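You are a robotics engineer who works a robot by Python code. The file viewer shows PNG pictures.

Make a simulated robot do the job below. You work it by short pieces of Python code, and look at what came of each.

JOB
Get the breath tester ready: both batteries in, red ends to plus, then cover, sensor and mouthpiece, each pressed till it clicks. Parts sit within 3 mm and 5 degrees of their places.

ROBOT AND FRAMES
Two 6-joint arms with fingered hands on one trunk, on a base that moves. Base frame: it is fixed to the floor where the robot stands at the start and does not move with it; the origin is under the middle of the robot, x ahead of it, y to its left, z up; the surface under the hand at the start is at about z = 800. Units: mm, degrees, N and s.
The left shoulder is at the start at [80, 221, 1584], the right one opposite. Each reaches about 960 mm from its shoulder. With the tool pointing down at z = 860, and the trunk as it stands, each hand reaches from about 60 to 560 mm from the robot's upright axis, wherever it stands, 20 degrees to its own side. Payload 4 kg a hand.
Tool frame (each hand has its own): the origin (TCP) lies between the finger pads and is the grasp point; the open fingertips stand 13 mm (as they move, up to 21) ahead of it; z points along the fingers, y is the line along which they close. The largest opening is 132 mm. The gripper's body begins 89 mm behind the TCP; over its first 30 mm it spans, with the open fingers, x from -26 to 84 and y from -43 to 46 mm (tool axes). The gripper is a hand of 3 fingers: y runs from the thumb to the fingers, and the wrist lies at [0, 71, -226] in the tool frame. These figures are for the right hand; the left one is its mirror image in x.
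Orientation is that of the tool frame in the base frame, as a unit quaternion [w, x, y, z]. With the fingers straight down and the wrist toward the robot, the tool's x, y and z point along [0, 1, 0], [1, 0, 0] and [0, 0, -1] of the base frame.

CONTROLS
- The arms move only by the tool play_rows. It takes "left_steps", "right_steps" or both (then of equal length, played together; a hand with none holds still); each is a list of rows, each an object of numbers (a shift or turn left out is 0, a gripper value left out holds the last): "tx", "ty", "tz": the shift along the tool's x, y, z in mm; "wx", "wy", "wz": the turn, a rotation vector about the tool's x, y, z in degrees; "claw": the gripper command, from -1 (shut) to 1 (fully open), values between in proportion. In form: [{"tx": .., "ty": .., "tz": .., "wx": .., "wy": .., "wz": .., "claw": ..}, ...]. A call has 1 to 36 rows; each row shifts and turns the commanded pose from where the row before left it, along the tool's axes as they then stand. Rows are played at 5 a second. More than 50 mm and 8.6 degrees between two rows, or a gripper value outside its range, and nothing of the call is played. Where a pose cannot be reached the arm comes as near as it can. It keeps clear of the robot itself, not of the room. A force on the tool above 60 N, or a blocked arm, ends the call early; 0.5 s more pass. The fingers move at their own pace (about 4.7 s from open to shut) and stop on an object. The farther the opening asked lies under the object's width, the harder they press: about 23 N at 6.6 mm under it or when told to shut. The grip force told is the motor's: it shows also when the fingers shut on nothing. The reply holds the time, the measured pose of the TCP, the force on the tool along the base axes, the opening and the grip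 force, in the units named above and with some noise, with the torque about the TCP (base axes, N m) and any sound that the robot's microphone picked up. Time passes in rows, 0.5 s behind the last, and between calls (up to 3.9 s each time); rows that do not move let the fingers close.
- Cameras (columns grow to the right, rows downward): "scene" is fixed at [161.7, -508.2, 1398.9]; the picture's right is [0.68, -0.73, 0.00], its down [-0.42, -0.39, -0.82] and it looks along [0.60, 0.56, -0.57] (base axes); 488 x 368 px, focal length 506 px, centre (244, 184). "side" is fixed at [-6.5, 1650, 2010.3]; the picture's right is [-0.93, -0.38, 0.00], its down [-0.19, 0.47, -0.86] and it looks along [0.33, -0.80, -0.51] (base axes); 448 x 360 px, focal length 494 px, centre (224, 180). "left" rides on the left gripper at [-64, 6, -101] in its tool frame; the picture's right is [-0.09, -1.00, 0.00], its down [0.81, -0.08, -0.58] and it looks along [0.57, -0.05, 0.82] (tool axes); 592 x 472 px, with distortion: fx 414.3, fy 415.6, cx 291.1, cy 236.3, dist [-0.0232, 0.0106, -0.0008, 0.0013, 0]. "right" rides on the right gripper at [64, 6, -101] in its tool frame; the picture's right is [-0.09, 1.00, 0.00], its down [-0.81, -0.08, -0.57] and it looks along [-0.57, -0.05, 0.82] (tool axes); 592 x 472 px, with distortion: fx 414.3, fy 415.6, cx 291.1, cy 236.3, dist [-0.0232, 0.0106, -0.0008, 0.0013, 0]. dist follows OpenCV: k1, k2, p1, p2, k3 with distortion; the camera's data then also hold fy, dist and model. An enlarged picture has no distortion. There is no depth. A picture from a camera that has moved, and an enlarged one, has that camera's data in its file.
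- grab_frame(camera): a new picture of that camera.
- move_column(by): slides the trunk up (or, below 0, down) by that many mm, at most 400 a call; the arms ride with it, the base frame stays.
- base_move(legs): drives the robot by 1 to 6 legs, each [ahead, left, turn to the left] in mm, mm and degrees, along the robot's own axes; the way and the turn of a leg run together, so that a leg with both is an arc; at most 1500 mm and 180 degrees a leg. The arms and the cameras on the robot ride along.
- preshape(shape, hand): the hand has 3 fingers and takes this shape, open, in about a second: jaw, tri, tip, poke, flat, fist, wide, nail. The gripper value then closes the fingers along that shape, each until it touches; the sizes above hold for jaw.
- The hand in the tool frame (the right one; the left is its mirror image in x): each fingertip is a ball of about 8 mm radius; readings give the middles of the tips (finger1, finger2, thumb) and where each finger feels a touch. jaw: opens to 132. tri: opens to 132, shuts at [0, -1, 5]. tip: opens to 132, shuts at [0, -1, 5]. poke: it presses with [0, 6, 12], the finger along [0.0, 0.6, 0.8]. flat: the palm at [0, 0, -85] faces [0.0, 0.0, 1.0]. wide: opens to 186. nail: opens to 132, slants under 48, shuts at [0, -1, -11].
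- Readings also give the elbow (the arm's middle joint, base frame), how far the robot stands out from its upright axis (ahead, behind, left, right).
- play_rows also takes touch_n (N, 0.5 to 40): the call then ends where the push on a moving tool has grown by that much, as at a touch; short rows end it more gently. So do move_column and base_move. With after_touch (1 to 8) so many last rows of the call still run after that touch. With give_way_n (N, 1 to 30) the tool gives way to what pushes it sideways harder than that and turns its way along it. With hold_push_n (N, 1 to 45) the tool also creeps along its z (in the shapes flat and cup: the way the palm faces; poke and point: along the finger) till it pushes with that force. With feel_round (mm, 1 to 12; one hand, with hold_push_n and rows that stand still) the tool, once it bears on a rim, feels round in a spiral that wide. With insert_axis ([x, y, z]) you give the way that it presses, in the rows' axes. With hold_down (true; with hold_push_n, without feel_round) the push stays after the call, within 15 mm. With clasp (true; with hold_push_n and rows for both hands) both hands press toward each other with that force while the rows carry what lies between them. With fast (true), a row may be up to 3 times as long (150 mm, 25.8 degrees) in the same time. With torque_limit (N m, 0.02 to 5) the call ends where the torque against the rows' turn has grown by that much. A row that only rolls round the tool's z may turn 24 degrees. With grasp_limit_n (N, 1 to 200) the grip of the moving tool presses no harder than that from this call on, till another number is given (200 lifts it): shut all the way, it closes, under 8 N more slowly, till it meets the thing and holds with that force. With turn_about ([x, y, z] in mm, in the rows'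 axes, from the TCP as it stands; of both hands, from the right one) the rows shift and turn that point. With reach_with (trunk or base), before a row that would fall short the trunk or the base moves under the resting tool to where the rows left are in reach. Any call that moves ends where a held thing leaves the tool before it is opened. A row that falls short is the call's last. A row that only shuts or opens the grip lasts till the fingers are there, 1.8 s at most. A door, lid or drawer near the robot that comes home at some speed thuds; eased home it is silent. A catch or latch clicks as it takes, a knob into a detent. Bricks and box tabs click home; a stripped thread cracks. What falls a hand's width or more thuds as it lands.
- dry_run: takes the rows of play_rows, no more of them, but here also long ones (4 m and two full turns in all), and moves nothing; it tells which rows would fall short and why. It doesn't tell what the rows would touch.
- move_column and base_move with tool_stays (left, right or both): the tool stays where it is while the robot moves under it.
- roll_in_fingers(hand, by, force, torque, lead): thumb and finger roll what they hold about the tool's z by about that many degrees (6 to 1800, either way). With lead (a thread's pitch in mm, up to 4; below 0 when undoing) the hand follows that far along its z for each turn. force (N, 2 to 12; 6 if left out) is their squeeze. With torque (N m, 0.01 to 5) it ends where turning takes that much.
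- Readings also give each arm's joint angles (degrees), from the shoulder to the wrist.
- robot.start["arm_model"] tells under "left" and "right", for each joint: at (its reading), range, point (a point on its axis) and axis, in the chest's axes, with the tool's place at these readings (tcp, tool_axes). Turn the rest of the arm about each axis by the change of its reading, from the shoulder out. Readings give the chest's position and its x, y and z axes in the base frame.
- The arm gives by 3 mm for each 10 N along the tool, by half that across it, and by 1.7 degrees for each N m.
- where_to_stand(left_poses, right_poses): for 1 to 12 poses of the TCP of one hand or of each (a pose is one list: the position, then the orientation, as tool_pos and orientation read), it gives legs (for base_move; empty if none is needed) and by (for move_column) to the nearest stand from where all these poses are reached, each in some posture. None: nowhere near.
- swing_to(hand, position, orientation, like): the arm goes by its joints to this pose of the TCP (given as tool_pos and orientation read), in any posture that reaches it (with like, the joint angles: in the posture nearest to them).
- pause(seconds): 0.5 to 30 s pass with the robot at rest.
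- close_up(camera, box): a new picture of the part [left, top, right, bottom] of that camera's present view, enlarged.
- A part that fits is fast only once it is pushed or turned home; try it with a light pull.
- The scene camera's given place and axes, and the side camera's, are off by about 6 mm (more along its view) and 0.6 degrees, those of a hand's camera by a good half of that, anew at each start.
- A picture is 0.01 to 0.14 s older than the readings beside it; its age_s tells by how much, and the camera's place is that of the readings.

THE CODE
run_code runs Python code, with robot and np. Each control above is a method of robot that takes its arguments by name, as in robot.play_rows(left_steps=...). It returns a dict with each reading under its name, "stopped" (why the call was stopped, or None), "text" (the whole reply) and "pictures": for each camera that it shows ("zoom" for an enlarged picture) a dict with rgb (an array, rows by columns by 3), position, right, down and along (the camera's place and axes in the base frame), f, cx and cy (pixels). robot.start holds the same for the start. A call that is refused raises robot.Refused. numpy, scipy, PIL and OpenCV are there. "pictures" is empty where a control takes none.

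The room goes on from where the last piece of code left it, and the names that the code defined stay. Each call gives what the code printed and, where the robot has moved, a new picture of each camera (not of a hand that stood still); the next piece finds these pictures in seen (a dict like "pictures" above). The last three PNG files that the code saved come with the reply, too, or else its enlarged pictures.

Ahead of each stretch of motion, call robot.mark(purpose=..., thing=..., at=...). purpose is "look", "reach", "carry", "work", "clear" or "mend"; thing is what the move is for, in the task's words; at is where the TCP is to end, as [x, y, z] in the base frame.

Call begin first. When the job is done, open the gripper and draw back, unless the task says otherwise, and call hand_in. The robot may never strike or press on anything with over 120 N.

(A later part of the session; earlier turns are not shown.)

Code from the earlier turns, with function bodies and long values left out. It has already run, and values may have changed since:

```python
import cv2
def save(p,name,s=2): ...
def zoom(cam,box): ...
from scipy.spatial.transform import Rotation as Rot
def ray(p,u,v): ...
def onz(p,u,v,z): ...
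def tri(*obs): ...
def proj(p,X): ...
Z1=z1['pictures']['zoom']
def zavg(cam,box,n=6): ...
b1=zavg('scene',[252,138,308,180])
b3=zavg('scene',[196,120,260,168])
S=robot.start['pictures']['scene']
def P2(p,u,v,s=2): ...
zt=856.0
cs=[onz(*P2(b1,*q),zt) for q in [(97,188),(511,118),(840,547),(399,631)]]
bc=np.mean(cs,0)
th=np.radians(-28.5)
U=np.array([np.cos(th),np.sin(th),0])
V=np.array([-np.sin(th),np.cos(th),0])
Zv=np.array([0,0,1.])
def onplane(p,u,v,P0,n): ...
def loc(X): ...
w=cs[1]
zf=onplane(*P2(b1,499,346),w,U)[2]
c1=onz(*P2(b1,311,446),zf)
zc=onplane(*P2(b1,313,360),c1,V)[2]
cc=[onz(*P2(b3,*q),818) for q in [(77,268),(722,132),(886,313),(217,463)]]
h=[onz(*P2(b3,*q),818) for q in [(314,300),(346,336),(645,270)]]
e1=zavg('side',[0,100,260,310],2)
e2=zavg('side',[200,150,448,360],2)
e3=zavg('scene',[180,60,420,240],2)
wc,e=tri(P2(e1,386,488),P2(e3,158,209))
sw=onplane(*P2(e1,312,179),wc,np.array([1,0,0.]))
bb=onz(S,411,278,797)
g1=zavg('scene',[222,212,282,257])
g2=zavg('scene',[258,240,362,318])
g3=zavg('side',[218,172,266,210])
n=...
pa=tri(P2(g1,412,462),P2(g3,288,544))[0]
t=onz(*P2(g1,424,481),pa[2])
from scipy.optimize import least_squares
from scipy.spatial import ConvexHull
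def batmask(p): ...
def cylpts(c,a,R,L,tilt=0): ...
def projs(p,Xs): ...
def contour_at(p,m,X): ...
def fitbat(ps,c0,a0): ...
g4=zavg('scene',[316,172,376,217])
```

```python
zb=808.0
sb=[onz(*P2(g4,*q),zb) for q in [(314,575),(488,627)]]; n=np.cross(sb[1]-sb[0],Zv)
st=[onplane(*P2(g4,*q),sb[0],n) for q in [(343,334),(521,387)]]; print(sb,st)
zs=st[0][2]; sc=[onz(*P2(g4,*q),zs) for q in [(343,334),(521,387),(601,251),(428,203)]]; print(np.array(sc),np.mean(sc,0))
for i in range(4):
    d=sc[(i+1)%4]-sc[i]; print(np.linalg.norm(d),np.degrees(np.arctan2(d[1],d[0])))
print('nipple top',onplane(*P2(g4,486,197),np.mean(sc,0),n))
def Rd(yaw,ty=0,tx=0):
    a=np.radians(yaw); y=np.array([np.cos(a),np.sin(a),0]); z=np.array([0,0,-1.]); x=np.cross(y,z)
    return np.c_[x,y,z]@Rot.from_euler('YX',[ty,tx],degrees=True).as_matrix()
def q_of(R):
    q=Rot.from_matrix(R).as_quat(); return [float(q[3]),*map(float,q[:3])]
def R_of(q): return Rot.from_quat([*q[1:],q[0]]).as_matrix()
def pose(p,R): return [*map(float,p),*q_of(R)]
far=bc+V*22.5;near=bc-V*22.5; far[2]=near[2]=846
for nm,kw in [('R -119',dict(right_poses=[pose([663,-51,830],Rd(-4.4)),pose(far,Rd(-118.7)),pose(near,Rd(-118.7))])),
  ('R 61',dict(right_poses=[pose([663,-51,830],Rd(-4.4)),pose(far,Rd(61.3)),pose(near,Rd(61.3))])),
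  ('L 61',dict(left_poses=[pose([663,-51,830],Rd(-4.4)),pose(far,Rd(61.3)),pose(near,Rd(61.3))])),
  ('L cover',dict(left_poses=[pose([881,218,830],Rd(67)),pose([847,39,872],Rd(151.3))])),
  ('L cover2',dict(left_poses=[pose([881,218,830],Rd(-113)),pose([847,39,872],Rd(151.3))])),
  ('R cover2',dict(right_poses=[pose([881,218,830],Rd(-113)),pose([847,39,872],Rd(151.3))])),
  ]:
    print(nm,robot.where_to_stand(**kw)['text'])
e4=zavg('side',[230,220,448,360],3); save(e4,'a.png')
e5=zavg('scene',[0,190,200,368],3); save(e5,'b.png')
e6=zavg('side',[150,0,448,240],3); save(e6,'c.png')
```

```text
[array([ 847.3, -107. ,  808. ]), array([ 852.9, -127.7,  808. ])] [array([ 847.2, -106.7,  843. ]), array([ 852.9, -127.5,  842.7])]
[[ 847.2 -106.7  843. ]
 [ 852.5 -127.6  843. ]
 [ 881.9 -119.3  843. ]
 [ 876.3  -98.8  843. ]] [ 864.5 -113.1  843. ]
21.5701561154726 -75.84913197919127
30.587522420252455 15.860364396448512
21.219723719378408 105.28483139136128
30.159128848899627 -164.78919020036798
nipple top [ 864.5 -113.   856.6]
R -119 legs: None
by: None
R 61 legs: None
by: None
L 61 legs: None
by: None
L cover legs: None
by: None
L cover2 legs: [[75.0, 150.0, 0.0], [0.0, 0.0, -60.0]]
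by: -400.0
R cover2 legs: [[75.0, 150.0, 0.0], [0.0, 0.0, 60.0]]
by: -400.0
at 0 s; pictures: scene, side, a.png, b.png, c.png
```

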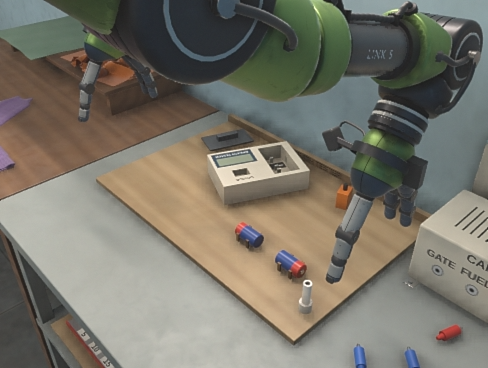

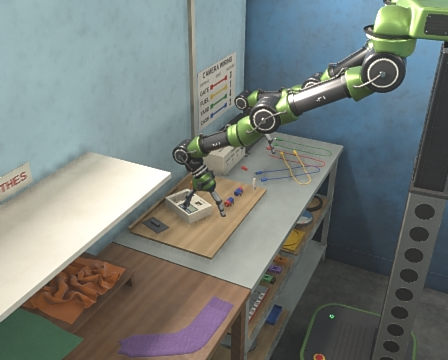

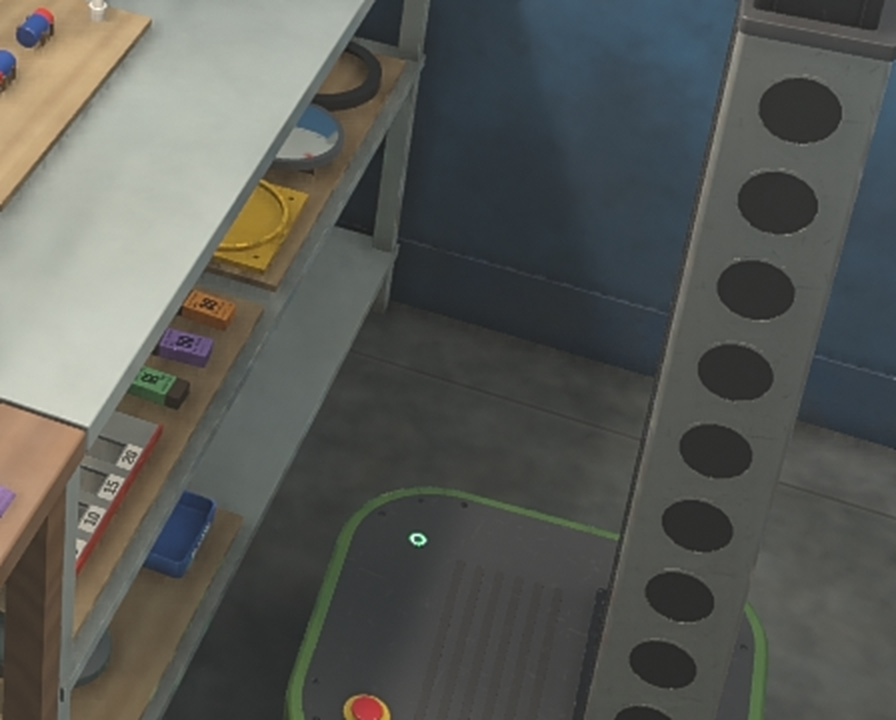

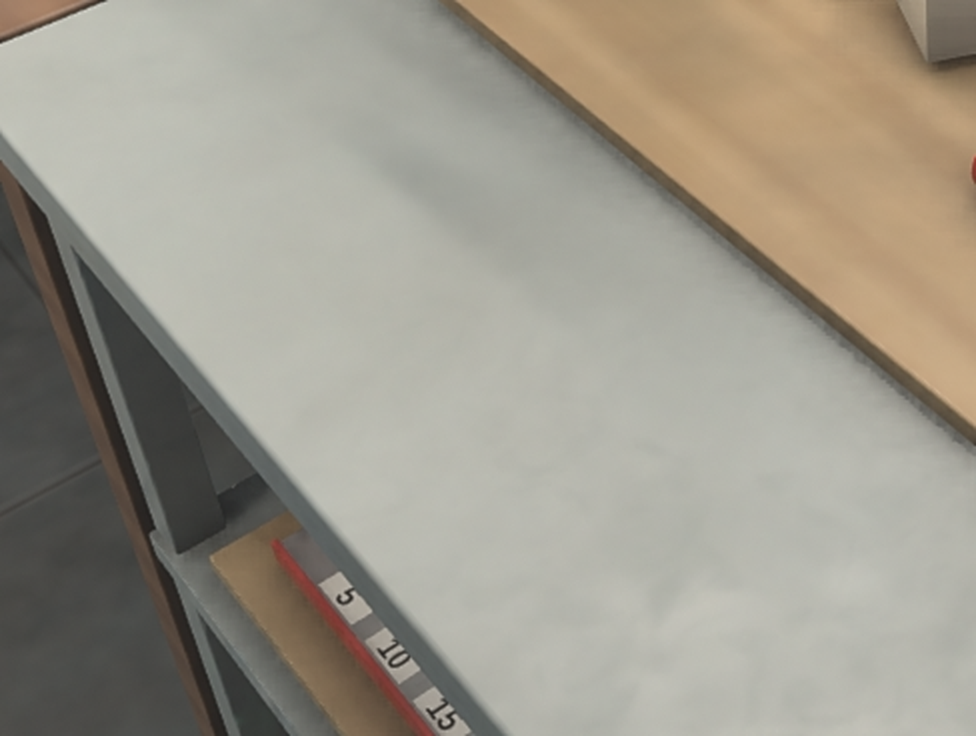

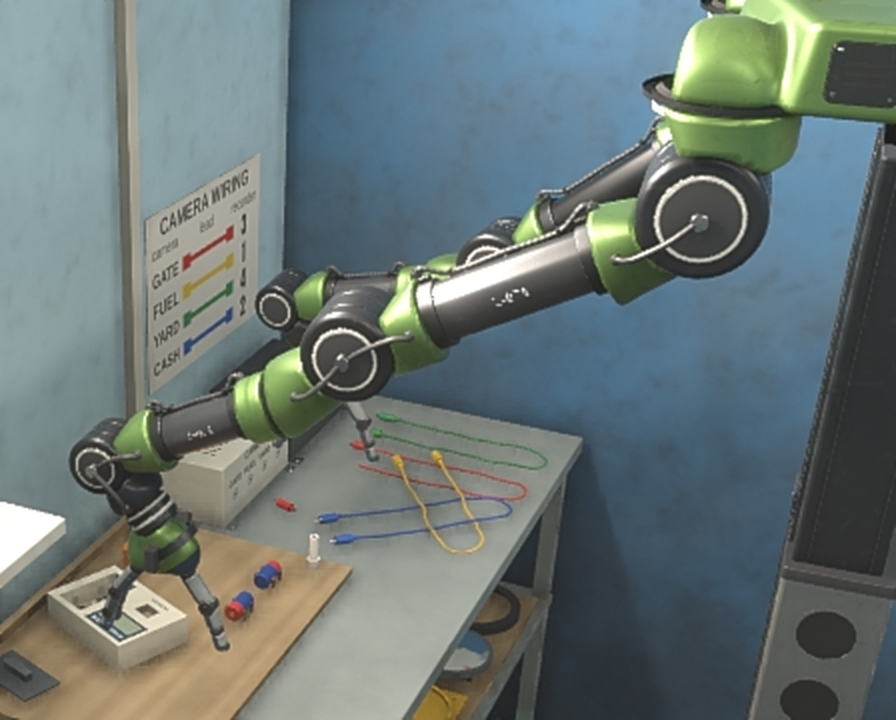

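```python
for z in (150,200,250,300):
    print(z,[onz(*P2(e4,*q),z)[:2].round() for q in [(287,700),(335,535),(365,500),(430,487),(615,533),(752,603),(768,660),(765,715)]])
print('leg foot',onz(*P2(e4,386,314),0),'wall',onz(*P2(e4,650,377),0))
AM=robot.start['arm_model']
def fk(h,q,full=False):
    m=AM[h]; R=np.eye(3); t=np.zeros(3); pts=[]
    for i in range(7):
        ax=np.array(m['axis'][i]); p=np.array(m['point'][i]); pts.append(R@p+t)
        if np.linalg.norm(ax)<.5: continue
        Ri=Rot.from_rotvec(ax/np.linalg.norm(ax)*np.radians(q[i]-m['at'][i])).as_matrix()
        t=R@(p-Ri@p)+t; R=R@Ri
    P=R@np.array(m['tcp'])+t; Rt=R@Rot.from_matrix(np.array(m['tool_axes']).T).as_matrix()
    return (P,Rt,np.array(pts)) if full else (P,Rt)
def Rz(a): return Rot.from_euler('z',a,degrees=True).as_matrix()
IDX=[0,1,3,4,5,6]
def ik(h,P,R,stand,q0):
    # stand: x,y,heading,chest z
    Rb=Rz(stand[2]); c=np.array([stand[0],stand[1],stand[3]])+Rb@np.array([4,-2,0])
    Pl=Rb.T@(np.array(P)-c); Rl=Rb.T@R
    rg=np.array(AM[h]['range'])[IDX]
    def res(x):
        q=np.zeros(7);q[IDX]=x;p,r=fk(h,q)
        return np.r_[p-Pl,200*Rot.from_matrix(r@Rl.T).as_rotvec()]
    r=least_squares(res,np.clip(np.array(q0,float)[IDX],rg[:,0]+.01,rg[:,1]-.01),bounds=(rg[:,0],rg[:,1]),max_nfev=40)
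    q=np.zeros(7);q[IDX]=r.x
    pts=fk(h,q,True)[2]@Rb.T+c
    return q,float(np.linalg.norm(r.fun)),pts
def ikall(h,P,R,stand):
    out=[]
    for j5,j6 in ((0,-60),(90,60),(-90,60)):
        for j7 in (-110,110):
            q,e,pts=ik(h,P,R,stand,[0,50,0,50,j5,j6,j7])
            if e<1 and not any(np.abs(q-o[0]).max()<3 for o in out): out.append((q,pts[3]))
    return out
import time;t0=time.time()
for h,st_ in (('right',[85,150,0,1200]),('left',[70,-50,0,1200])):
  for nm,P,y in [('A',[663,-51,830],-4.4),('A',[663,-51,830],175.6),('B',[656,-150,830],175.6),('far',far,-118.7),('near',near,-118.7),('cov',[881,218,830],-113),('cov',[881,218,830],157),('covp',[847,39,872],151.3),('sens',[864,-113,835],-164.6),('sens',[864,-113,835],105.4),('sens',[864,-113,835],-74.6),('sensp',[760,59,880],151.3),('sensp',[760,59,880],-118.7)]:
    print(h,nm,y,[(a.round(),b.round()) for a,b in ikall(h,P,Rd(y),st_)])
print(time.time()-t0)
```

```text
150 [array([259.,  71.]), array([ 268., -196.]), array([ 247., -268.]), array([ 176., -322.]), array([ -51., -329.]), array([-216., -276.]), array([-239., -193.]), array([-241., -111.])]
200 [array([252., 114.]), array([ 261., -146.]), array([ 241., -217.]), array([ 171., -269.]), array([ -50., -276.]), array([-210., -224.]), array([-233., -144.]), array([-235.,  -63.])]
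250 [array([245., 156.]), array([254., -96.]), array([ 234., -165.]), array([ 166., -216.]), array([ -48., -223.]), array([-204., -172.]), array([-226.,  -94.]), array([-228.,  -16.])]
300 [array([238., 198.]), array([246., -47.]), array([ 227., -113.]), array([ 161., -163.]), array([ -47., -170.]), array([-199., -120.]), array([-220.,  -45.]), array([-222.,   31.])]
leg foot [ 325.9 -820.1    0. ] wall [ -62.8 -825.1    0. ]
right A -4.4 []
right A 175.6 []
right B 175.6 []
right far -118.7 [(array([ -6.,  54.,   0.,  52.,  32., -82., 127.]), array([ 487.,  -39., 1012.])), (array([  -6.,   54.,    0.,   52., -148.,   82.,  -53.]), array([ 487.,  -39., 1012.]))]
right near -118.7 [(array([ -3.,  49.,   0.,  62.,  33., -88., 127.]), array([471., -59., 983.])), (array([  -3.,   49.,    0.,   62., -147.,   88.,  -53.]), array([471., -59., 983.]))]
right cov -113 []
right cov 157 []
right covp 151.3 [(array([ -13.,   50.,    0.,   64.,  -26.,  -83., -142.]), array([467.,  -2., 989.])), (array([-13.,  50.,   0.,  64., 154.,  83.,  38.]), array([467.,  -2., 989.]))]
right sens -164.6 [(array([  5.,  47.,   0.,  63.,  14., -73., 160.]), array([ 464., -101.,  975.]))]
right sens 105.4 [(array([  -2.,   58.,    0.,   42.,  -39.,  -90., -107.]), array([ 502.,  -59., 1037.])), (array([ -2.,  58.,   0.,  42., 141.,  90.,  73.]), array([ 502.,  -59., 1037.]))]
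right sens -74.6 []
right sensp 151.3 [(array([ -17.,   38.,    0.,   88.,  -28.,  -96., -145.]), array([415.,   5., 931.])), (array([-17.,  38.,   0.,  88., 152.,  96.,  35.]), array([415.,   5., 931.]))]
right sensp -118.7 [(array([ -7.,  39.,   0.,  86.,  32., -98., 138.]), array([429., -40., 936.])), (array([  -7.,   39.,    0.,   86., -148.,   98.,  -42.]), array([429., -40., 936.]))]
left A -4.4 []
left A 175.6 [(array([ -26.,   26.,    0.,  101.,  -13.,  -89., -163.]), array([326.,  83., 880.]))]
left B 175.6 [(array([ -36.,   32.,    0.,   91.,  -19.,  -87., -154.]), array([335.,  35., 902.])), (array([-36.,  32.,   0.,  91., 161.,  87.,  26.]), array([335.,  35., 902.]))]
left far -118.7 [(array([ -14.,   64.,    0.,   32.,  -39.,  -86., -105.]), array([ 491.,   82., 1071.])), (array([-14.,  64.,   0.,  32., 141.,  86.,  75.]), array([ 491.,   82., 1071.]))]
left near -118.7 [(array([ -18.,   60.,    0.,   40.,  -39.,  -91., -105.]), array([ 476.,   63., 1049.])), (array([-18.,  60.,   0.,  40., 141.,  91.,  75.]), array([ 476.,   63., 1049.]))]
left cov -113 [(array([  -1.,   70.,    0.,   17.,  -38.,  -74., -105.]), array([ 514.,  161., 1110.])), (array([ -1.,  70.,   0.,  17., 142.,  74.,  75.]), array([ 513.,  161., 1109.]))]
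left cov 157 [(array([  7.,  55.,   0.,  47.,  20., -68., 149.]), array([ 476.,  207., 1019.])), (array([   7.,   55.,    0.,   47., -160.,   68.,  -31.]), array([ 476.,  207., 1019.]))]
left covp 151.3 [(array([ -9.,  51.,   0.,  63.,  13., -76., 161.]), array([460., 122., 995.]))]
left sens -164.6 []
left sens 105.4 []
left sens -74.6 []
left sensp 151.3 [(array([ -8.,  38.,   0.,  89.,  13., -89., 164.]), array([406., 133., 928.]))]
left sensp -118.7 [(array([ -17.,   45.,    0.,   76.,  -41., -106., -119.]), array([427.,  86., 961.])), (array([-17.,  45.,   0.,  76., 139., 106.,  61.]), array([427.,  86., 961.]))]
2.9515578746795654
at 0 s; pictures: none, as the robot has not moved
```

```python
sock=np.array([759.6,59.0,856])
tasks=[('A',[663,-51,828],175.6,-160),('B',[656,-150,828],175.6,-160),('Aup',[663,-51,910],175.6,-160),('far',far,-118.7,-105),('farup',far+[0,0,70],-118.7,-105),('near',near,-118.7,-105),('cov',[881,218,832],67,60),('covup',[881,218,900],67,60),('covp',[847,39,872],151.3,150),('sens',[864,-113,840],105.4,110),('sensup',[864,-113,910],105.4,110),('sensp',[760,59,880],61.3,70),('senspup',[760,59,910],61.3,70),('m',[606,-219,850],110,140),('mp',[760,59,950],120,140)]
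for st_ in ([68,0,-20,1230],[68,0,-25,1260],[66,-40,-25,1260]):
    print(st_)
    for nm,P,y,j7 in tasks:
        q,e,pts=ik('left',P,Rd(y),st_,[0,50,0,50,0,-80,j7]); print('  ',nm,q.round(),round(e,1),pts[3].round())
for P in ([800,221,860],[900,0,860],[950,0,860],[1000,0,860],[1040,0,860],[1090,0,860]):
    print(P,robot.where_to_stand(left_poses=[pose(P,Rd(140))])['text'].replace('\n',' '))
```

```text
[68, 0, -20, 1230]
   A [ -11.   16.    0.  110.  -17.  -90. -159.] 0.0 [337. 107. 881.]
   B [ -21.   23.    0.   99.  -23.  -89. -150.] 0.0 [354.  59. 901.]
   Aup [ -11.   23.    0.  115.  -17. -102. -163.] 0.0 [375.  84. 902.]
   far [   3.   46.    0.   62.  -39.  -97. -111.] 0.0 [ 502.   93. 1000.]
   farup [   3.   50.    0.   67.  -40. -103. -116.] 0.0 [ 516.   89. 1020.]
   near [  -1.   45.    0.   64.  -40. -100. -109.] 0.0 [490.  76. 993.]
   cov [  29.   70.    0.   12.   34. -103.   60.] 0.2 [ 578.  233. 1140.]
   covup [  29.   68.    0.   28.   37. -115.   69.] 4.3 [ 574.  233. 1126.]
   covp [  9.  38.   0.  81.  12. -81. 164.] 0.0 [475. 131. 961.]
   sens [  0.  54.   0.  47.  33. -77. 124.] 0.0 [ 522.   70. 1039.]
   sensup [  0.  56.   0.  54.  32. -85. 129.] 0.0 [ 530.   67. 1055.]
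   sensp [  15.   34.    0.   86.   48. -115.   97.] 52.3 [458. 156. 942.]
   senspup [  15.   35.    0.   89.   51. -115.  100.] 62.7 [463. 158. 946.]
   m [-22.  25.   0. 100.  17. -89. 158.] 0.0 [360.  49. 907.]
   mp [  13.   36.    0.  101.   33. -108.  145.] 0.0 [466. 150. 950.]
[68, 0, -25, 1260]
   A [  -5.   11.    0.  112.  -16.  -86. -158.] 0.0 [327. 110. 900.]
   B [ -16.   18.    0.  101.  -23.  -86. -149.] 0.0 [348.  64. 917.]
   Aup [  -5.   18.    0.  118.  -16.  -99. -162.] 0.0 [364.  88. 916.]
   far [   9.   42.    0.   65.  -39.  -95. -111.] 0.0 [ 499.   89. 1007.]
   farup [   9.   45.    0.   71.  -40. -102. -117.] 0.0 [ 513.   85. 1024.]
   near [   5.   40.    0.   68.  -40.  -99. -108.] 0.0 [ 487.   72. 1000.]
   cov [  35.   62.    0.   24.   34. -107.   61.] 0.0 [ 575.  225. 1117.]
   covup [  35.   64.    0.   30.   37. -115.   68.] 8.1 [ 581.  226. 1132.]
   covp [ 16.  34.   0.  84.  12. -80. 163.] 0.0 [469. 125. 971.]
   sens [  6.  48.   0.  52.  33. -78. 124.] 0.0 [ 521.   66. 1040.]
   sensup [  6.  51.   0.  59.  32. -86. 129.] 0.0 [ 529.   63. 1053.]
   sensp [  21.   30.    0.   88.   46. -115.   94.] 49.2 [451. 148. 955.]
   senspup [  21.   30.    0.   92.   49. -115.   97.] 60.2 [454. 150. 957.]
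   m [-17.  20.   0. 103.  18. -86. 157.] 0.0 [354.  54. 922.]
   mp [  20.   31.    0.  104.   33. -106.  143.] 0.0 [458. 144. 960.]
[66, -40, -25, 1260]
   A [  -0.    9.    0.  115.  -13.  -86. -163.] 0.0 [316.  85. 896.]
   B [ -12.   15.    0.  106.  -20.  -86. -152.] 0.0 [337.  44. 909.]
   Aup [  -0.   16.    0.  121.  -13.  -99. -166.] 0.0 [357.  65. 911.]
   far [  13.   40.    0.   68.  -38.  -94. -114.] 0.0 [ 495.   68. 1000.]
   farup [  13.   44.    0.   73.  -39. -101. -120.] 0.0 [ 511.   64. 1017.]
   near [   9.   38.    0.   71.  -39.  -98. -112.] 0.0 [482.  51. 991.]
   cov [  38.   68.    0.   12.   32. -103.   55.] 3.5 [ 582.  207. 1155.]
   covup [  38.   66.    0.   26.   35. -115.   63.] 3.5 [ 579.  206. 1146.]
   covp [ 20.  33.   0.  85.  15. -81. 159.] 0.0 [467. 103. 969.]
   sens [ 10.  46.   0.  56.  34. -81. 122.] 0.0 [ 515.   46. 1029.]
   sensup [ 10.  49.   0.  63.  33. -89. 127.] 0.0 [ 526.   43. 1043.]
   sensp [  25.   29.    0.   90.   46. -115.   91.] 59.9 [443. 124. 950.]
   senspup [  25.   29.    0.   93.   49. -115.   94.] 70.9 [446. 126. 952.]
   m [-13.  17.   0. 108.  20. -89. 154.] 0.0 [344.  35. 913.]
   mp [  24.   31.    0.  104.   36. -108.  140.] 0.0 [457. 123. 960.]
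[800, 221, 860] legs: [[75.0, 150.0, 0.0], [0.0, 0.0, -15.0]] by: -300.0
[900, 0, 860] legs: [[75.0, 150.0, 0.0], [0.0, 0.0, -60.0]] by: -400.0
[950, 0, 860] legs: [[75.0, 150.0, 0.0], [0.0, 0.0, -60.0]] by: -500.0
[1000, 0, 860] legs: None by: None
[1040, 0, 860] legs: None by: None
[1090, 0, 860] legs: None by: None
at 0 s; pictures: scene, side
```

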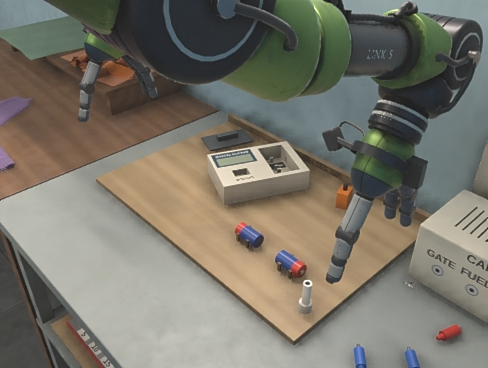

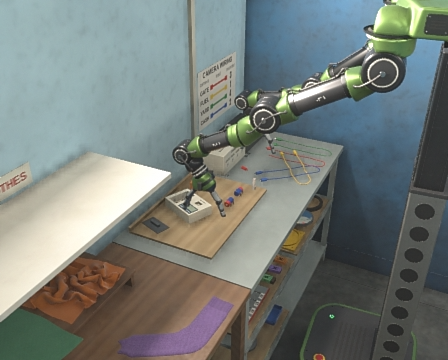

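```python
c=onplane(*P2(e4,397,247),np.array([0,-812,0.]),np.array([0,1.,0])); print('low shelf corner',c)
print('edge',onz(*P2(e4,250,527),c[2]),onz(*P2(e4,160,700),c[2]))
print('mid shelf',onplane(*P2(e4,424,58),np.array([0,-812,0.]),np.array([0,1.,0])))
st_=[62,45,-28,1280]
for nm,P,y,j7 in tasks:
    q,e,pts=ik('left',P,Rd(y),st_,[0,50,0,50,0,-80,j7]); print('  ',nm,q.round(),round(e,1),pts[3].round())
for zc_ in (1583,1450,1350,1280):
    q,e,pts=ik('left',[690,-40,965],Rd(175.6),[62,45,-28,zc_],[0,50,0,50,0,-80,-160]); print(zc_,q.round(),round(e,1),pts[3].round())
    q,e,pts=ik('right',[500,-562,1010],Rd(-38,0,-75),[62,45,-28,zc_],[0,30,0,80,0,-60,0]); print('   R',q.round(),round(e,1),pts[3].round())
print(Rd(-38,0,-75).round(2).tolist())
```

```text
low shelf corner [ 321.7 -812.   135.6]
edge [ 371.9 -183.1  135.6] [394.7 113.3 135.6]
mid shelf [ 318.9 -812.   469.8]
   A [  -7.   12.    0.  106.  -19.  -83. -154.] 0.0 [331. 135. 922.]
   B [ -17.   20.    0.   94.  -25.  -83. -144.] 0.0 [353.  84. 943.]
   Aup [  -7.   18.    0.  113.  -19.  -95. -158.] 0.0 [361. 114. 937.]
   far [   9.   43.    0.   60.  -39.  -94. -106.] 0.0 [ 501.  109. 1032.]
   farup [   9.   45.    0.   67.  -40. -101. -112.] 0.0 [ 512.  105. 1046.]
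   near [   5.   42.    0.   62.  -40.  -97. -103.] 0.0 [ 489.   92. 1026.]
   cov [  35.   59.    0.   26.   35. -105.   64.] 0.0 [ 573.  243. 1122.]
   covup [  35.   58.    0.   40.   38. -115.   72.] 2.7 [ 570.  242. 1115.]
   covp [ 15.  33.   0.  81.  10. -76. 165.] 0.0 [467. 147. 989.]
   sens [  6.  51.   0.  44.  33. -71. 123.] 0.0 [ 526.   84. 1074.]
   sensup [  6.  52.   0.  53.  31. -80. 129.] 0.0 [ 530.   82. 1081.]
   sensp [  20.   31.    0.   84.   45. -115.   93.] 31.1 [458. 169. 979.]
   senspup [  20.   31.    0.   88.   47. -115.   97.] 42.7 [460. 170. 981.]
   m [-18.  22.   0.  96.  16. -81. 158.] 0.0 [358.  75. 948.]
   mp [  19.   30.    0.  102.   30. -102.  144.] 0.0 [450. 166. 974.]
1583 [  -3.   11.    0.   80.  -21.  -56. -147.] 0.0 [ 327.  144. 1223.]
   R [ 10.   4.   0.  79.   0. -49.  -1.] 0.0 [  80. -230. 1213.]
1450 [  -3.   13.    0.   99.  -18.  -77. -154.] 0.0 [ 338.  138. 1094.]
   R [ 10.   4.   0. 102.   0. -71.  -0.] 0.0 [  77. -228. 1079.]
1350 [  -3.   19.    0.  109.  -17.  -91. -159.] 0.0 [ 370.  118. 1009.]
   R [ 10.   9.   0. 114.   0. -87.  -0.] 0.0 [ 100. -247.  986.]
1280 [  -3.   26.    0.  113.  -17. -101. -162.] 0.0 [402.  99. 959.]
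   R [ 10.  14.   0. 119.   0. -99.  -0.] 0.0 [ 129. -269.  927.]
[[0.62, 0.2, 0.76], [0.79, -0.16, -0.59], [0.0, 0.97, -0.26]]
at 0 s; pictures: none, as the robot has not moved
```

```python
LOG=[]
def show(r,h='left'):
    global last
    last=r; LOG.append(r)
    print('t',r['time'],'stopped',r['stopped'],'| pos',r[h+'_tool_pos'],'F',r[h+'_wrist_force'],'T',r[h+'_torque'],'w',r[h+'_gripper_width'],'g',r[h+'_grasp_force'])
    R=R_of(r[h+'_orientation']); print('  yaw %.1f'%np.degrees(np.arctan2(R[1,1],R[0,1])),'z',R[:,2].round(3).tolist(),'q',r[h+'_joint angles'],'tips',r[h+'_fingertips'],'elbow',r[h+'_elbow'],'chest',r['chest position'])
    for k in r:
        if k not in robot.start: print('  ',k,r[k])
    for l in r['text'].split('\n'):
        if l.split(':')[0] not in r: print('  >',l)
    return r
robot.mark(purpose='reach',thing='first battery',at=[737,-25,985])
r=show(robot.base_move(legs=[[48,57,-28]]))
print(r['text'])
```

```text
t 1.9 stopped None | pos [737.8, -29.0, 985.9] F [0.2, 0.4, -0.4] T [0.0, 0.0, -0.02] w 131.9 g 0.0
  yaw -28.0 z [0.0, 0.0, -1.0] q [3.3, 54.1, 0.0, 10.6, -2.2, -104.5, -3.1] tips [[-12.2, 73.4, 4.1], [12.1, 73.5, 5.0], [0.7, -75.5, 3.7]] elbow [529.9, 61.5, 1392.8] chest [65.6, 40.3, 1582.8]
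time: 1.9
left_tool_pos: [737.8, -29.0, 985.9]
left_orientation: [0.0, 0.857, 0.515, 0.0]
left_wrist_force: [0.2, 0.4, -0.4]
left_torque: [0.0, 0.0, -0.02]
left_gripper_width: 131.9
left_grasp_force: 0.0
left_shape: jaw
left_fingertips: [[-12.2, 73.4, 4.1], [12.1, 73.5, 5.0], [0.7, -75.5, 3.7]]
left_joint angles: [3.3, 54.1, 0.0, 10.6, -2.2, -104.5, -3.1]
left_elbow: [529.9, 61.5, 1392.8]
right_tool_pos: [458.8, -509.9, 985.7]
right_orientation: [-0.001, 0.857, 0.515, -0.001]
right_wrist_force: [0.6, -0.6, -0.3]
right_torque: [-0.01, 0.0, -0.01]
right_gripper_width: 131.8
right_grasp_force: 0.2
right_shape: jaw
right_fingertips: [[11.6, 74.6, 5.5], [-12.1, 74.1, 4.7], [-0.3, -74.9, 3.7]]
right_joint angles: [7.5, 42.1, 0.0, 34.5, -5.3, -116.1, -8.2]
right_elbow: [254.7, -350.4, 1328.3]
trunk travel left (down, up): [-836.0, 4.0]
robot x, y, heading: [57.9, 44.7, -28.2]
stands out: [758.0, 290.0, 297.0, 344.0]
chest position: [65.6, 40.3, 1582.8]
chest axes: [[0.8826, -0.4702, -0.0034], [0.4702, 0.8826, 0.0001], [0.003, -0.0017, 1.0]]
at 2 s; pictures: scene, right, left, side
```

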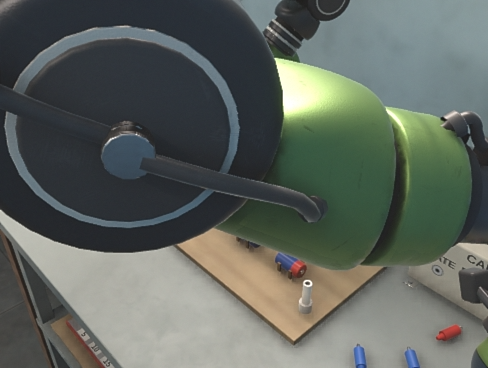

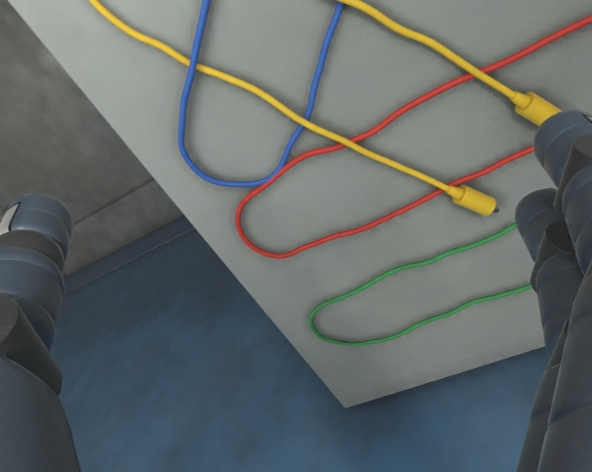

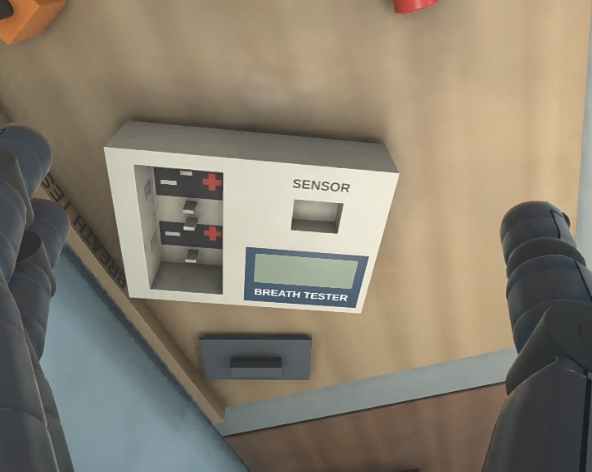

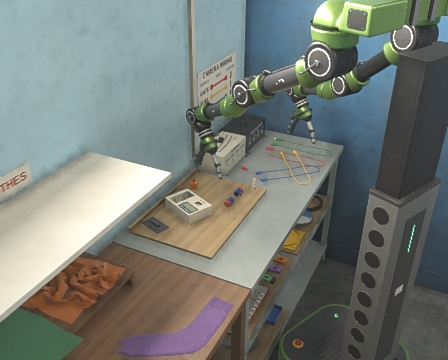

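```python
def grab(cam,n=4):
    rs=[robot.grab_frame(camera=cam) for i in range(n)]; ps=[r['pictures'][cam] for r in rs]
    p=dict(ps[-1]); p['rgb']=np.mean([q['rgb'].astype(float) for q in ps],0).round().astype(np.uint8)
    for k in ('position','right','down','along'): p[k]=np.mean([q[k] for q in ps],0)
    return p
rr=robot.grab_frame(camera='left'); print(rr.keys(), rr['text'])
print([robot.grab_frame(camera='left')['pictures']['left']['position'] for i in range(3)])
h1=zavg('left',[95,100,405,340],3); save(h1,'a.png'); h1r=last
h2=zavg('left',[120,150,290,305],3); save(h2,'b.png')
s4=zavg('side',[138,170,222,238],4); save(s4,'c.png')
h3=zavg('left',[185,305,325,410],3)
def stand(r=None):
    r=r or last; return [*r['robot x, y, heading'],r['chest position'][2]]
for zc_ in (1500,1450,1400,1350):
    st_=stand()[:3]+[zc_]
    for P,y,tx in (([656,-150,828],-4.4,0),([656,-150,880],-4.4,0),([656,-150,828],-4.4,-20),([656,-150,880],-4.4,-20),(near,-118.7,0),(far,-118.7,0)):
        q,e,pts=ik('left',P,Rd(y,0,tx),st_,[0,50,0,50,0,-80,y]); print(zc_,P,y,tx,q.round(),round(e,1),pts[3].round())
```

```text
dict_keys(['stopped', 'text', 'taken', 'pictures']) taken
[array([ 714.8,  -85.7, 1086.1]), array([ 714.8,  -85.7, 1086.1]), array([ 714.8,  -85.7, 1086.1])]
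1500 [656, -150, 828] -4.4 0 [ -8.  47.   0.  12.  20. -90.  26.] 24.4 [ 475.   24. 1275.]
1500 [656, -150, 880] -4.4 0 [ -8.  51.   0.  12.  20. -98.  28.] 4.3 [ 487.   16. 1295.]
1500 [656, -150, 828] -4.4 -20 [-12.  31.   0.  42.  12. -90.  34.] 0.0 [ 403.   55. 1199.]
1500 [656, -150, 880] -4.4 -20 [ -12.   27.    0.   58.   12. -101.   36.] 0.0 [ 387.   68. 1185.]
1500 [836.8  18.9 846. ] -118.7 0 [  6.  49.   0.  12. -46. -60. -72.] 25.5 [ 513.   83. 1282.]
1500 [858.2  58.5 846. ] -118.7 0 [ 10.  49.   0.  12. -47. -57. -75.] 29.2 [ 522.  103. 1283.]
1450 [656, -150, 828] -4.4 0 [ -8.  51.   0.  12.  20. -97.  28.] 5.0 [ 486.   17. 1245.]
1450 [656, -150, 880] -4.4 0 [  -7.   42.    0.   39.   22. -115.   34.] 0.0 [ 457.   38. 1197.]
1450 [656, -150, 828] -4.4 -20 [ -12.   27.    0.   57.   12. -101.   36.] 0.0 [ 388.   68. 1135.]
1450 [656, -150, 880] -4.4 -20 [ -12.   26.    0.   68.   12. -110.   38.] 0.0 [ 382.   73. 1131.]
1450 [836.8  18.9 846. ] -118.7 0 [  5.  53.   0.  12. -44. -66. -77.] 5.5 [ 526.   75. 1254.]
1450 [858.2  58.5 846. ] -118.7 0 [  9.  53.   0.  12. -45. -63. -79.] 9.1 [ 535.   97. 1254.]
1400 [656, -150, 828] -4.4 0 [  -7.   42.    0.   38.   22. -114.   34.] 0.0 [ 458.   38. 1148.]
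1400 [656, -150, 880] -4.4 0 [  -8.   53.    0.   22.   22. -115.   34.] 26.2 [ 493.   11. 1209.]
1400 [656, -150, 828] -4.4 -20 [ -12.   26.    0.   67.   12. -110.   38.] 0.0 [ 383.   72. 1081.]
1400 [656, -150, 880] -4.4 -20 [ -12.   25.    0.   76.   13. -115.   41.] 11.2 [ 379.   74. 1078.]
1400 [836.8  18.9 846. ] -118.7 0 [  5.  44.   0.  37. -41. -80. -89.] 0.0 [ 497.   87. 1160.]
1400 [858.2  58.5 846. ] -118.7 0 [  9.  46.   0.  33. -41. -76. -91.] 0.0 [ 513.  104. 1171.]
1350 [656, -150, 828] -4.4 0 [  -8.   53.    0.   23.   22. -115.   34.] 25.4 [ 492.   13. 1155.]
1350 [656, -150, 880] -4.4 0 [  -7.   67.    0.    2.   21. -112.   32.] 38.8 [ 523.   -9. 1241.]
1350 [656, -150, 828] -4.4 -20 [ -12.   25.    0.   76.   13. -115.   41.] 10.0 [ 379.   74. 1028.]
1350 [656, -150, 880] -4.4 -20 [ -13.   23.    0.   85.   13. -115.   43.] 38.6 [ 369.   81. 1021.]
1350 [836.8  18.9 846. ] -118.7 0 [  5.  42.   0.  50. -40. -88. -96.] 0.0 [ 487.   91. 1097.]
1350 [858.2  58.5 846. ] -118.7 0 [  9.  43.   0.  47. -40. -84. -98.] 0.0 [ 500.  108. 1105.]
at 2 s; pictures: a.png, b.png, c.png
```

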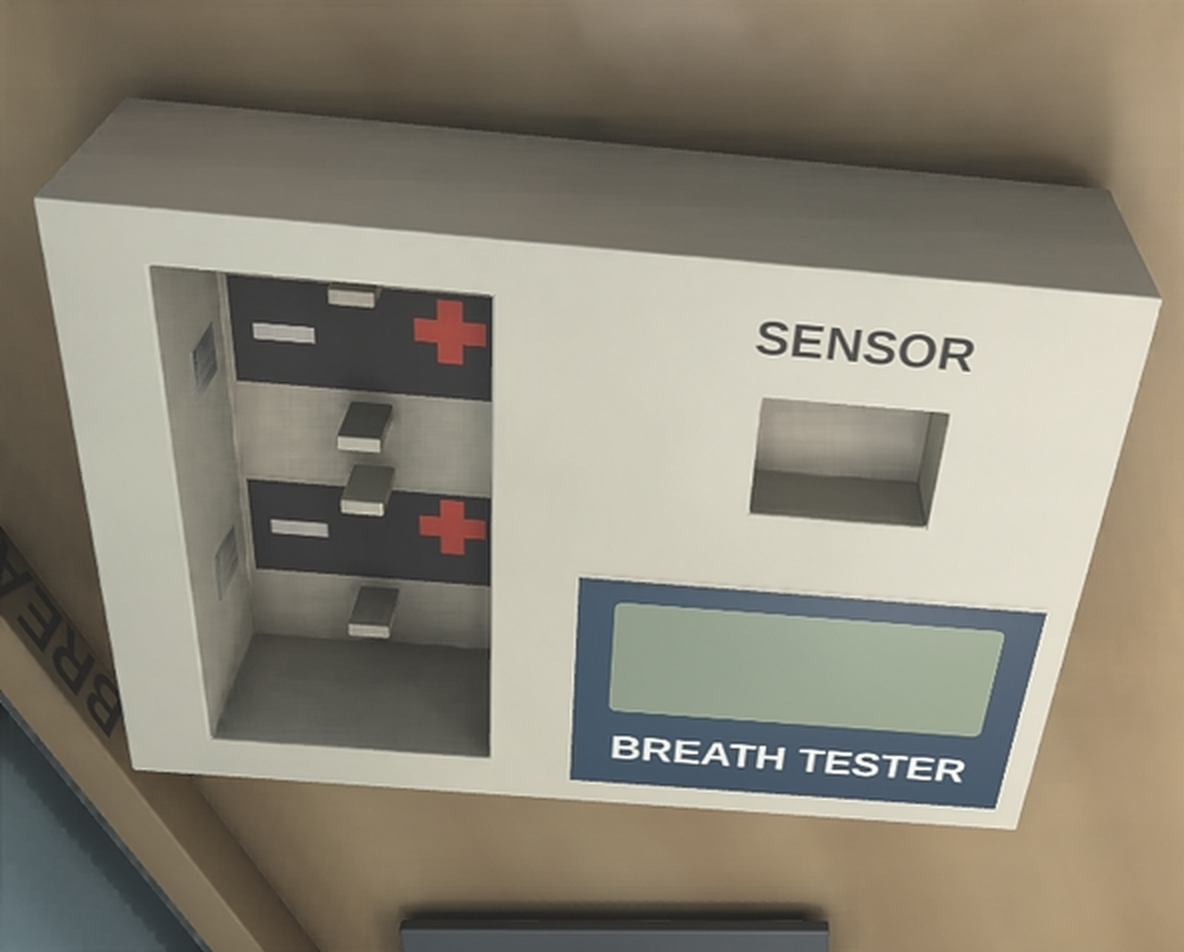

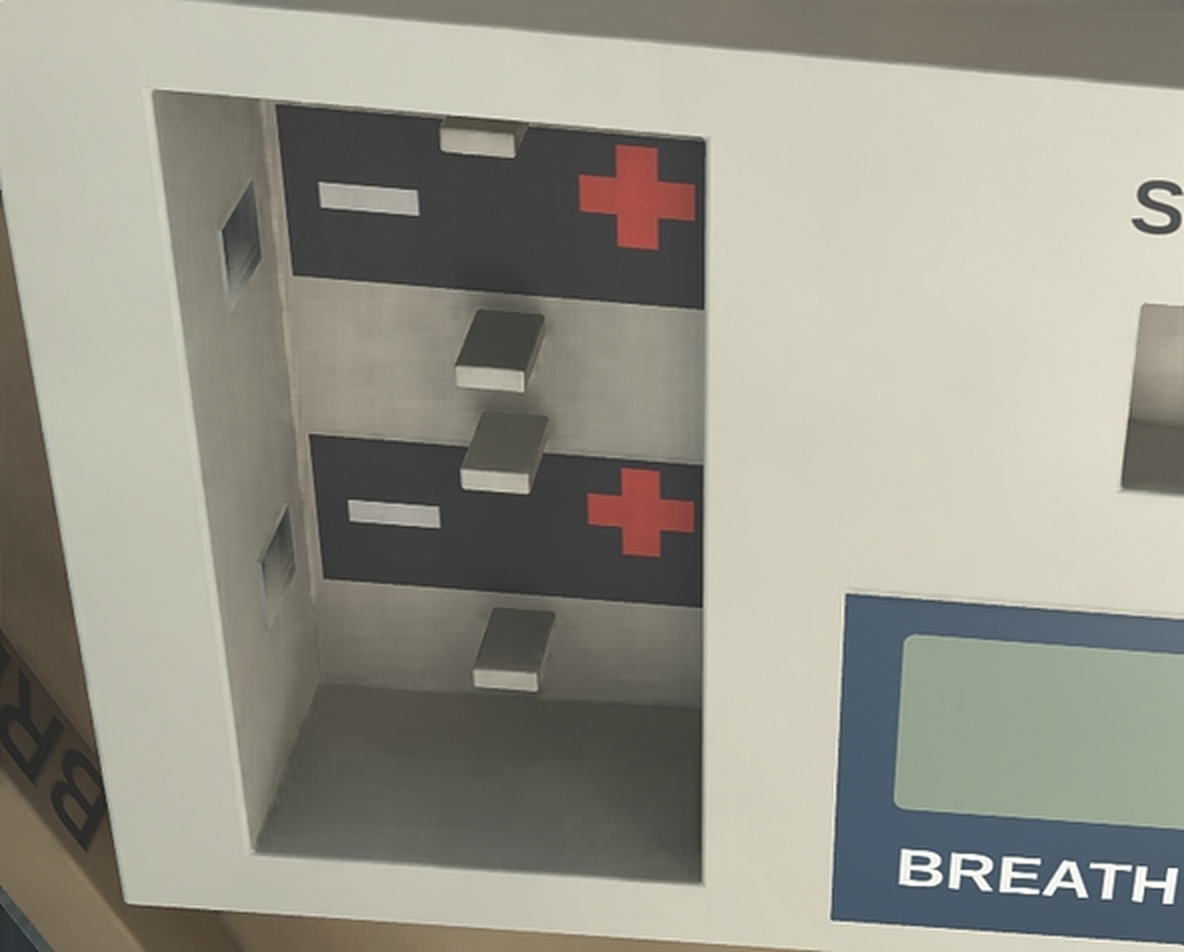

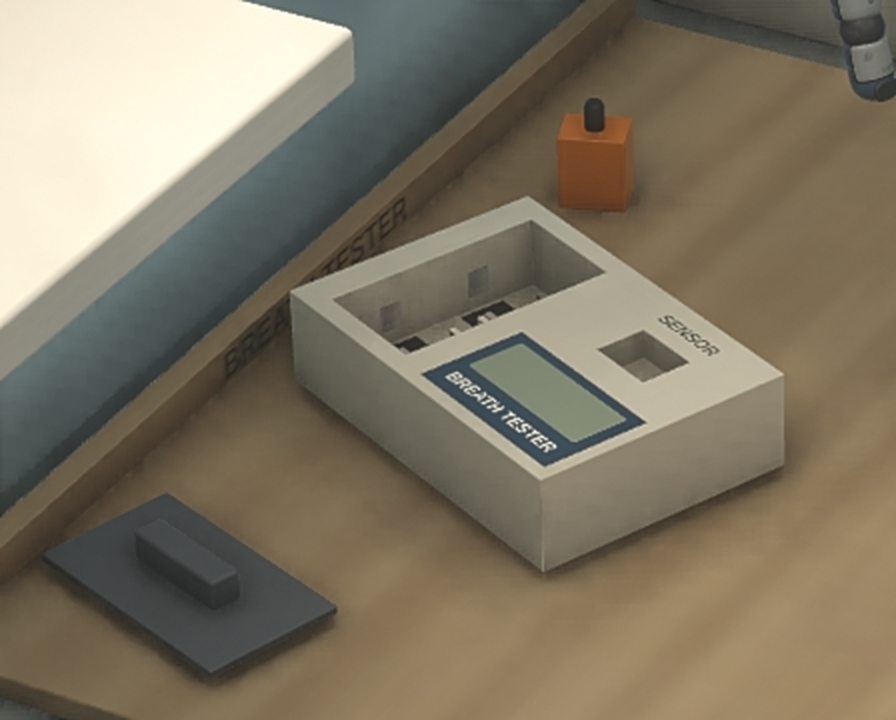

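```python
H1={'top_right':(34,198),'top_near':(1162,298),'top_FL':(1016,829),'top_far':(134,769),'bay_r':(149,265),'bay_n':(494,295),'bay_l':(490,757),'bay_f':(213,738),'s2':(950,413),'s1':(927,527),'s4':(749,514),'s3':(762,397)}
SC={'top_right':(Z1,431,190),'top_near':(Z1,108,250),'top_FL':P2(b3,172,531),'top_far':P2(b1,605,58),'bay_r':P2(b1,840,547),'bay_n':P2(b1,399,631),'bay_l':P2(b1,97,188),'bay_f':P2(b1,511,118),'s1':(Z1,139,189),'s2':(Z1,151,214),'s3':(Z1,209,204),'s4':(Z1,194,180)}
S4={'top_right':(528,196),'top_near':(784,375),'top_FL':(541,480),'top_far':(291,291),'bay_r':(532,219),'bay_n':(607,272),'bay_l':(407,355),'bay_f':(332,300),'s2':(689,362),'s1':(644,382),'s4':(598,351),'s3':(643,330)}
PT={}
for k in H1:
    X,e=tri(SC[k],P2(s4,*S4[k])); PT[k]=X
    print(k,X,e,onz(*P2(h1,*H1[k]),X[2])-X)
def res(x): return np.concatenate([proj(h1,PT[k]+x)-np.array(P2(h1,*H1[k])[1:]) for k in H1])
r_=least_squares(res,[0,0,0]); print('shift',r_.x,r_.fun)
print('nipple',tri(P2(g4,486,197),P2(s4,594,102)))
robot.mark(purpose='reach',thing='first battery',at=[656,-150,830])
r=show(robot.preshape(shape='tip',hand='left'))
```

```text
top_right [856.7 -34.7 855.6] [0.3, 0.3] [-0.9 -4.3  0. ]
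top_near [702.4  49.9 855.5] [0.1, 0.1] [-4.1 -3.9  0. ]
top_FL [759.4 154.8 856.6] [0.3, 0.3] [-3.4 -3.   0. ]
top_far [913.7  70.4 856.6] [0.0, 0.0] [-0.7 -2.8  0. ]
bay_r [847.  -18.2 856. ] [0.2, 0.2] [-1.1 -4.4  0. ]
bay_n [800.3   7.3 855.8] [0.3, 0.3] [-2.6 -3.9  0. ]
bay_l [847.8  95.3 856.6] [0.1, 0.1] [-1.7 -3.1  0. ]
bay_f [895.   69.8 856.4] [0.1, 0.1] [-1. -3.  0.]
s2 [740.7  56.6 855.8] [0.6, 0.6] [-3.9 -3.6  0. ]
s1 [751.8  76.5 856.3] [0.1, 0.1] [-3.7 -3.1  0. ]
s4 [778.7  62.2 855.6] [0.1, 0.1] [-2.3 -3.2  0. ]
s3 [768.1  41.4 855.4] [0.5, 0.5] [-3.  -3.5  0. ]
shift [-3.7 -5.5  3.5] [ 0.8 -2.2  0.   1.4  0.3  2.1 -0.5 -0.5  1.3 -1.  -0.7 -0.5  0.3  0.6
 -0.4 -0.2 -1.1  1.  -1.2  0.6  1.1 -0.5 -0.2 -0.3]
nipple (array([ 863.3, -113.7,  857.5]), [0.0, 0.0])
t 2.9 stopped None | pos [738.1, -28.8, 985.6] F [-0.6, 0.0, 0.2] T [0.0, -0.02, 0.0] w 131.9 g 0.0
  yaw -28.0 z [0.0, 0.0, -1.0] q [3.3, 54.0, 0.0, 10.7, -2.2, -104.5, -3.1] tips [[-12.2, 73.4, 4.1], [12.1, 73.5, 5.0], [0.7, -75.5, 3.7]] elbow [529.1, 62.2, 1392.3] chest [66.0, 40.1, 1582.8]
at 3 s; pictures: scene, side
```

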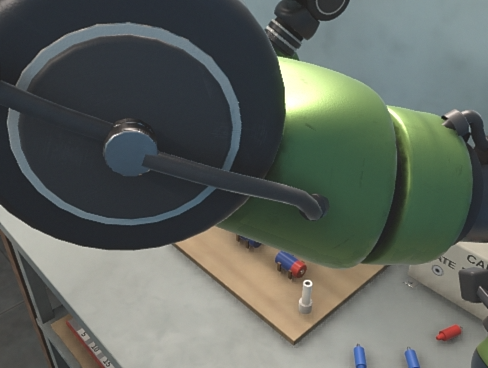

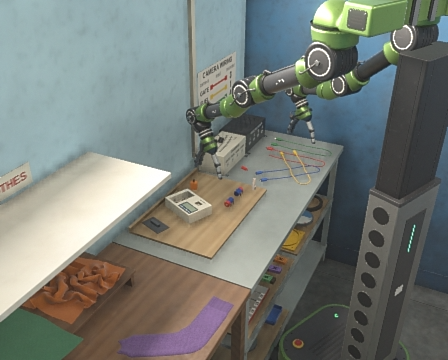

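```python
from scipy.spatial.transform import Slerp
def cur(h='left',r=None):
    r=r or last; return np.array(r[h+'_tool_pos'],float),R_of(r[h+'_orientation'])
def claw(w): return float(np.clip(w/66-1,-1,1))
def rows_from(poses):
    rows=[]
    for (p0,R0),(p1,R1) in zip(poses[:-1],poses[1:]):
        t=R0.T@(p1-p0); w=np.degrees(Rot.from_matrix(R0.T@R1).as_rotvec())
        rows.append(dict(zip(('tx','ty','tz','wx','wy','wz'),map(float,[*t,*w]))))
    return rows
def plan(wps,h='left',step=28,rot=7.0,n=None,blend=0.6,start=None,ease=True):
    W=[start or cur(h)]+[(np.array(p,float),R) for p,R in wps]
    s=[0]
    for (p0,R0),(p1,R1) in zip(W[:-1],W[1:]):
        s.append(s[-1]+max(np.linalg.norm(p1-p0)/step,np.degrees(Rot.from_matrix(R0.T@R1).magnitude())/rot,1e-3))
    s=np.array(s); L=s[-1]; sl=Slerp(s,Rot.from_matrix([R for p,R in W])); Ps=np.array([p for p,R in W])
    if n is None: n=int(np.ceil(L))+(1 if ease and L>1 else 0)
    v=np.ones(n)
    if ease and n>2: v[0]=v[-1]=0.5
    ts=np.r_[0,np.cumsum(v)]/v.sum()*L; out=[]
    for t in ts:
        b=max(0,min(blend,t,L-t)); tt=np.clip(np.linspace(t-b,t+b,7),0,L)
        out.append((np.array([np.interp(tt,s,Ps[:,i]).mean() for i in range(3)]),sl(tt).mean().as_matrix()))
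    return out
def chk(poses,h='left',every=3,zc=None):
    q=last[h+'_joint angles']; st_=stand()
    if zc: st_[3]=zc
    for i,(p,R) in enumerate(poses):
        q,e,pts=ik(h,p,R,st_,q)
        if i%every==0 or e>1 or i==len(poses)-1: print(i,p.round(),q.round(),round(e,1),pts[3].round())
pl=plan([([636,-153,1020],Rd(-4.4,0,-21))],n=13)
pr=plan([([497,-562,1010],Rd(-38,0,-75))],'right',n=13)
rl=rows_from(pl);rr=rows_from(pr); rl[0]['claw']=claw(46)
d=robot.dry_run(left_steps=rl,right_steps=rr); print(d['text'],d.keys())
```

```text
left hand would fall short: row 3, 4, 5, 6, 7, 8, 9, 10, 11, 12, 13 (row 3: joint 5 at its end (1 is at the shoulder); short by 13.0 mm and 2.0 degrees; another posture of the arm reaches the last pose; with reach_with the robot looks for a place from which the rows are in reach)
left fingertips at the last pose, as now bent (base frame): [[702.0, -168.0, 1044.0], [704.0, -144.0, 1044.0], [564.0, -145.0, 991.0]]
right fingertips at the last pose, as now bent (base frame): [[521.0, -566.0, 1081.0], [506.0, -584.0, 1081.0], [483.0, -551.0, 938.0]] dict_keys(['stopped', 'text', 'left hand would fall short', 'left fingertips at the last pose, as now bent (base frame)', 'right fingertips at the last pose, as now bent (base frame)', 'pictures'])
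at 3 s; pictures: scene, side
```

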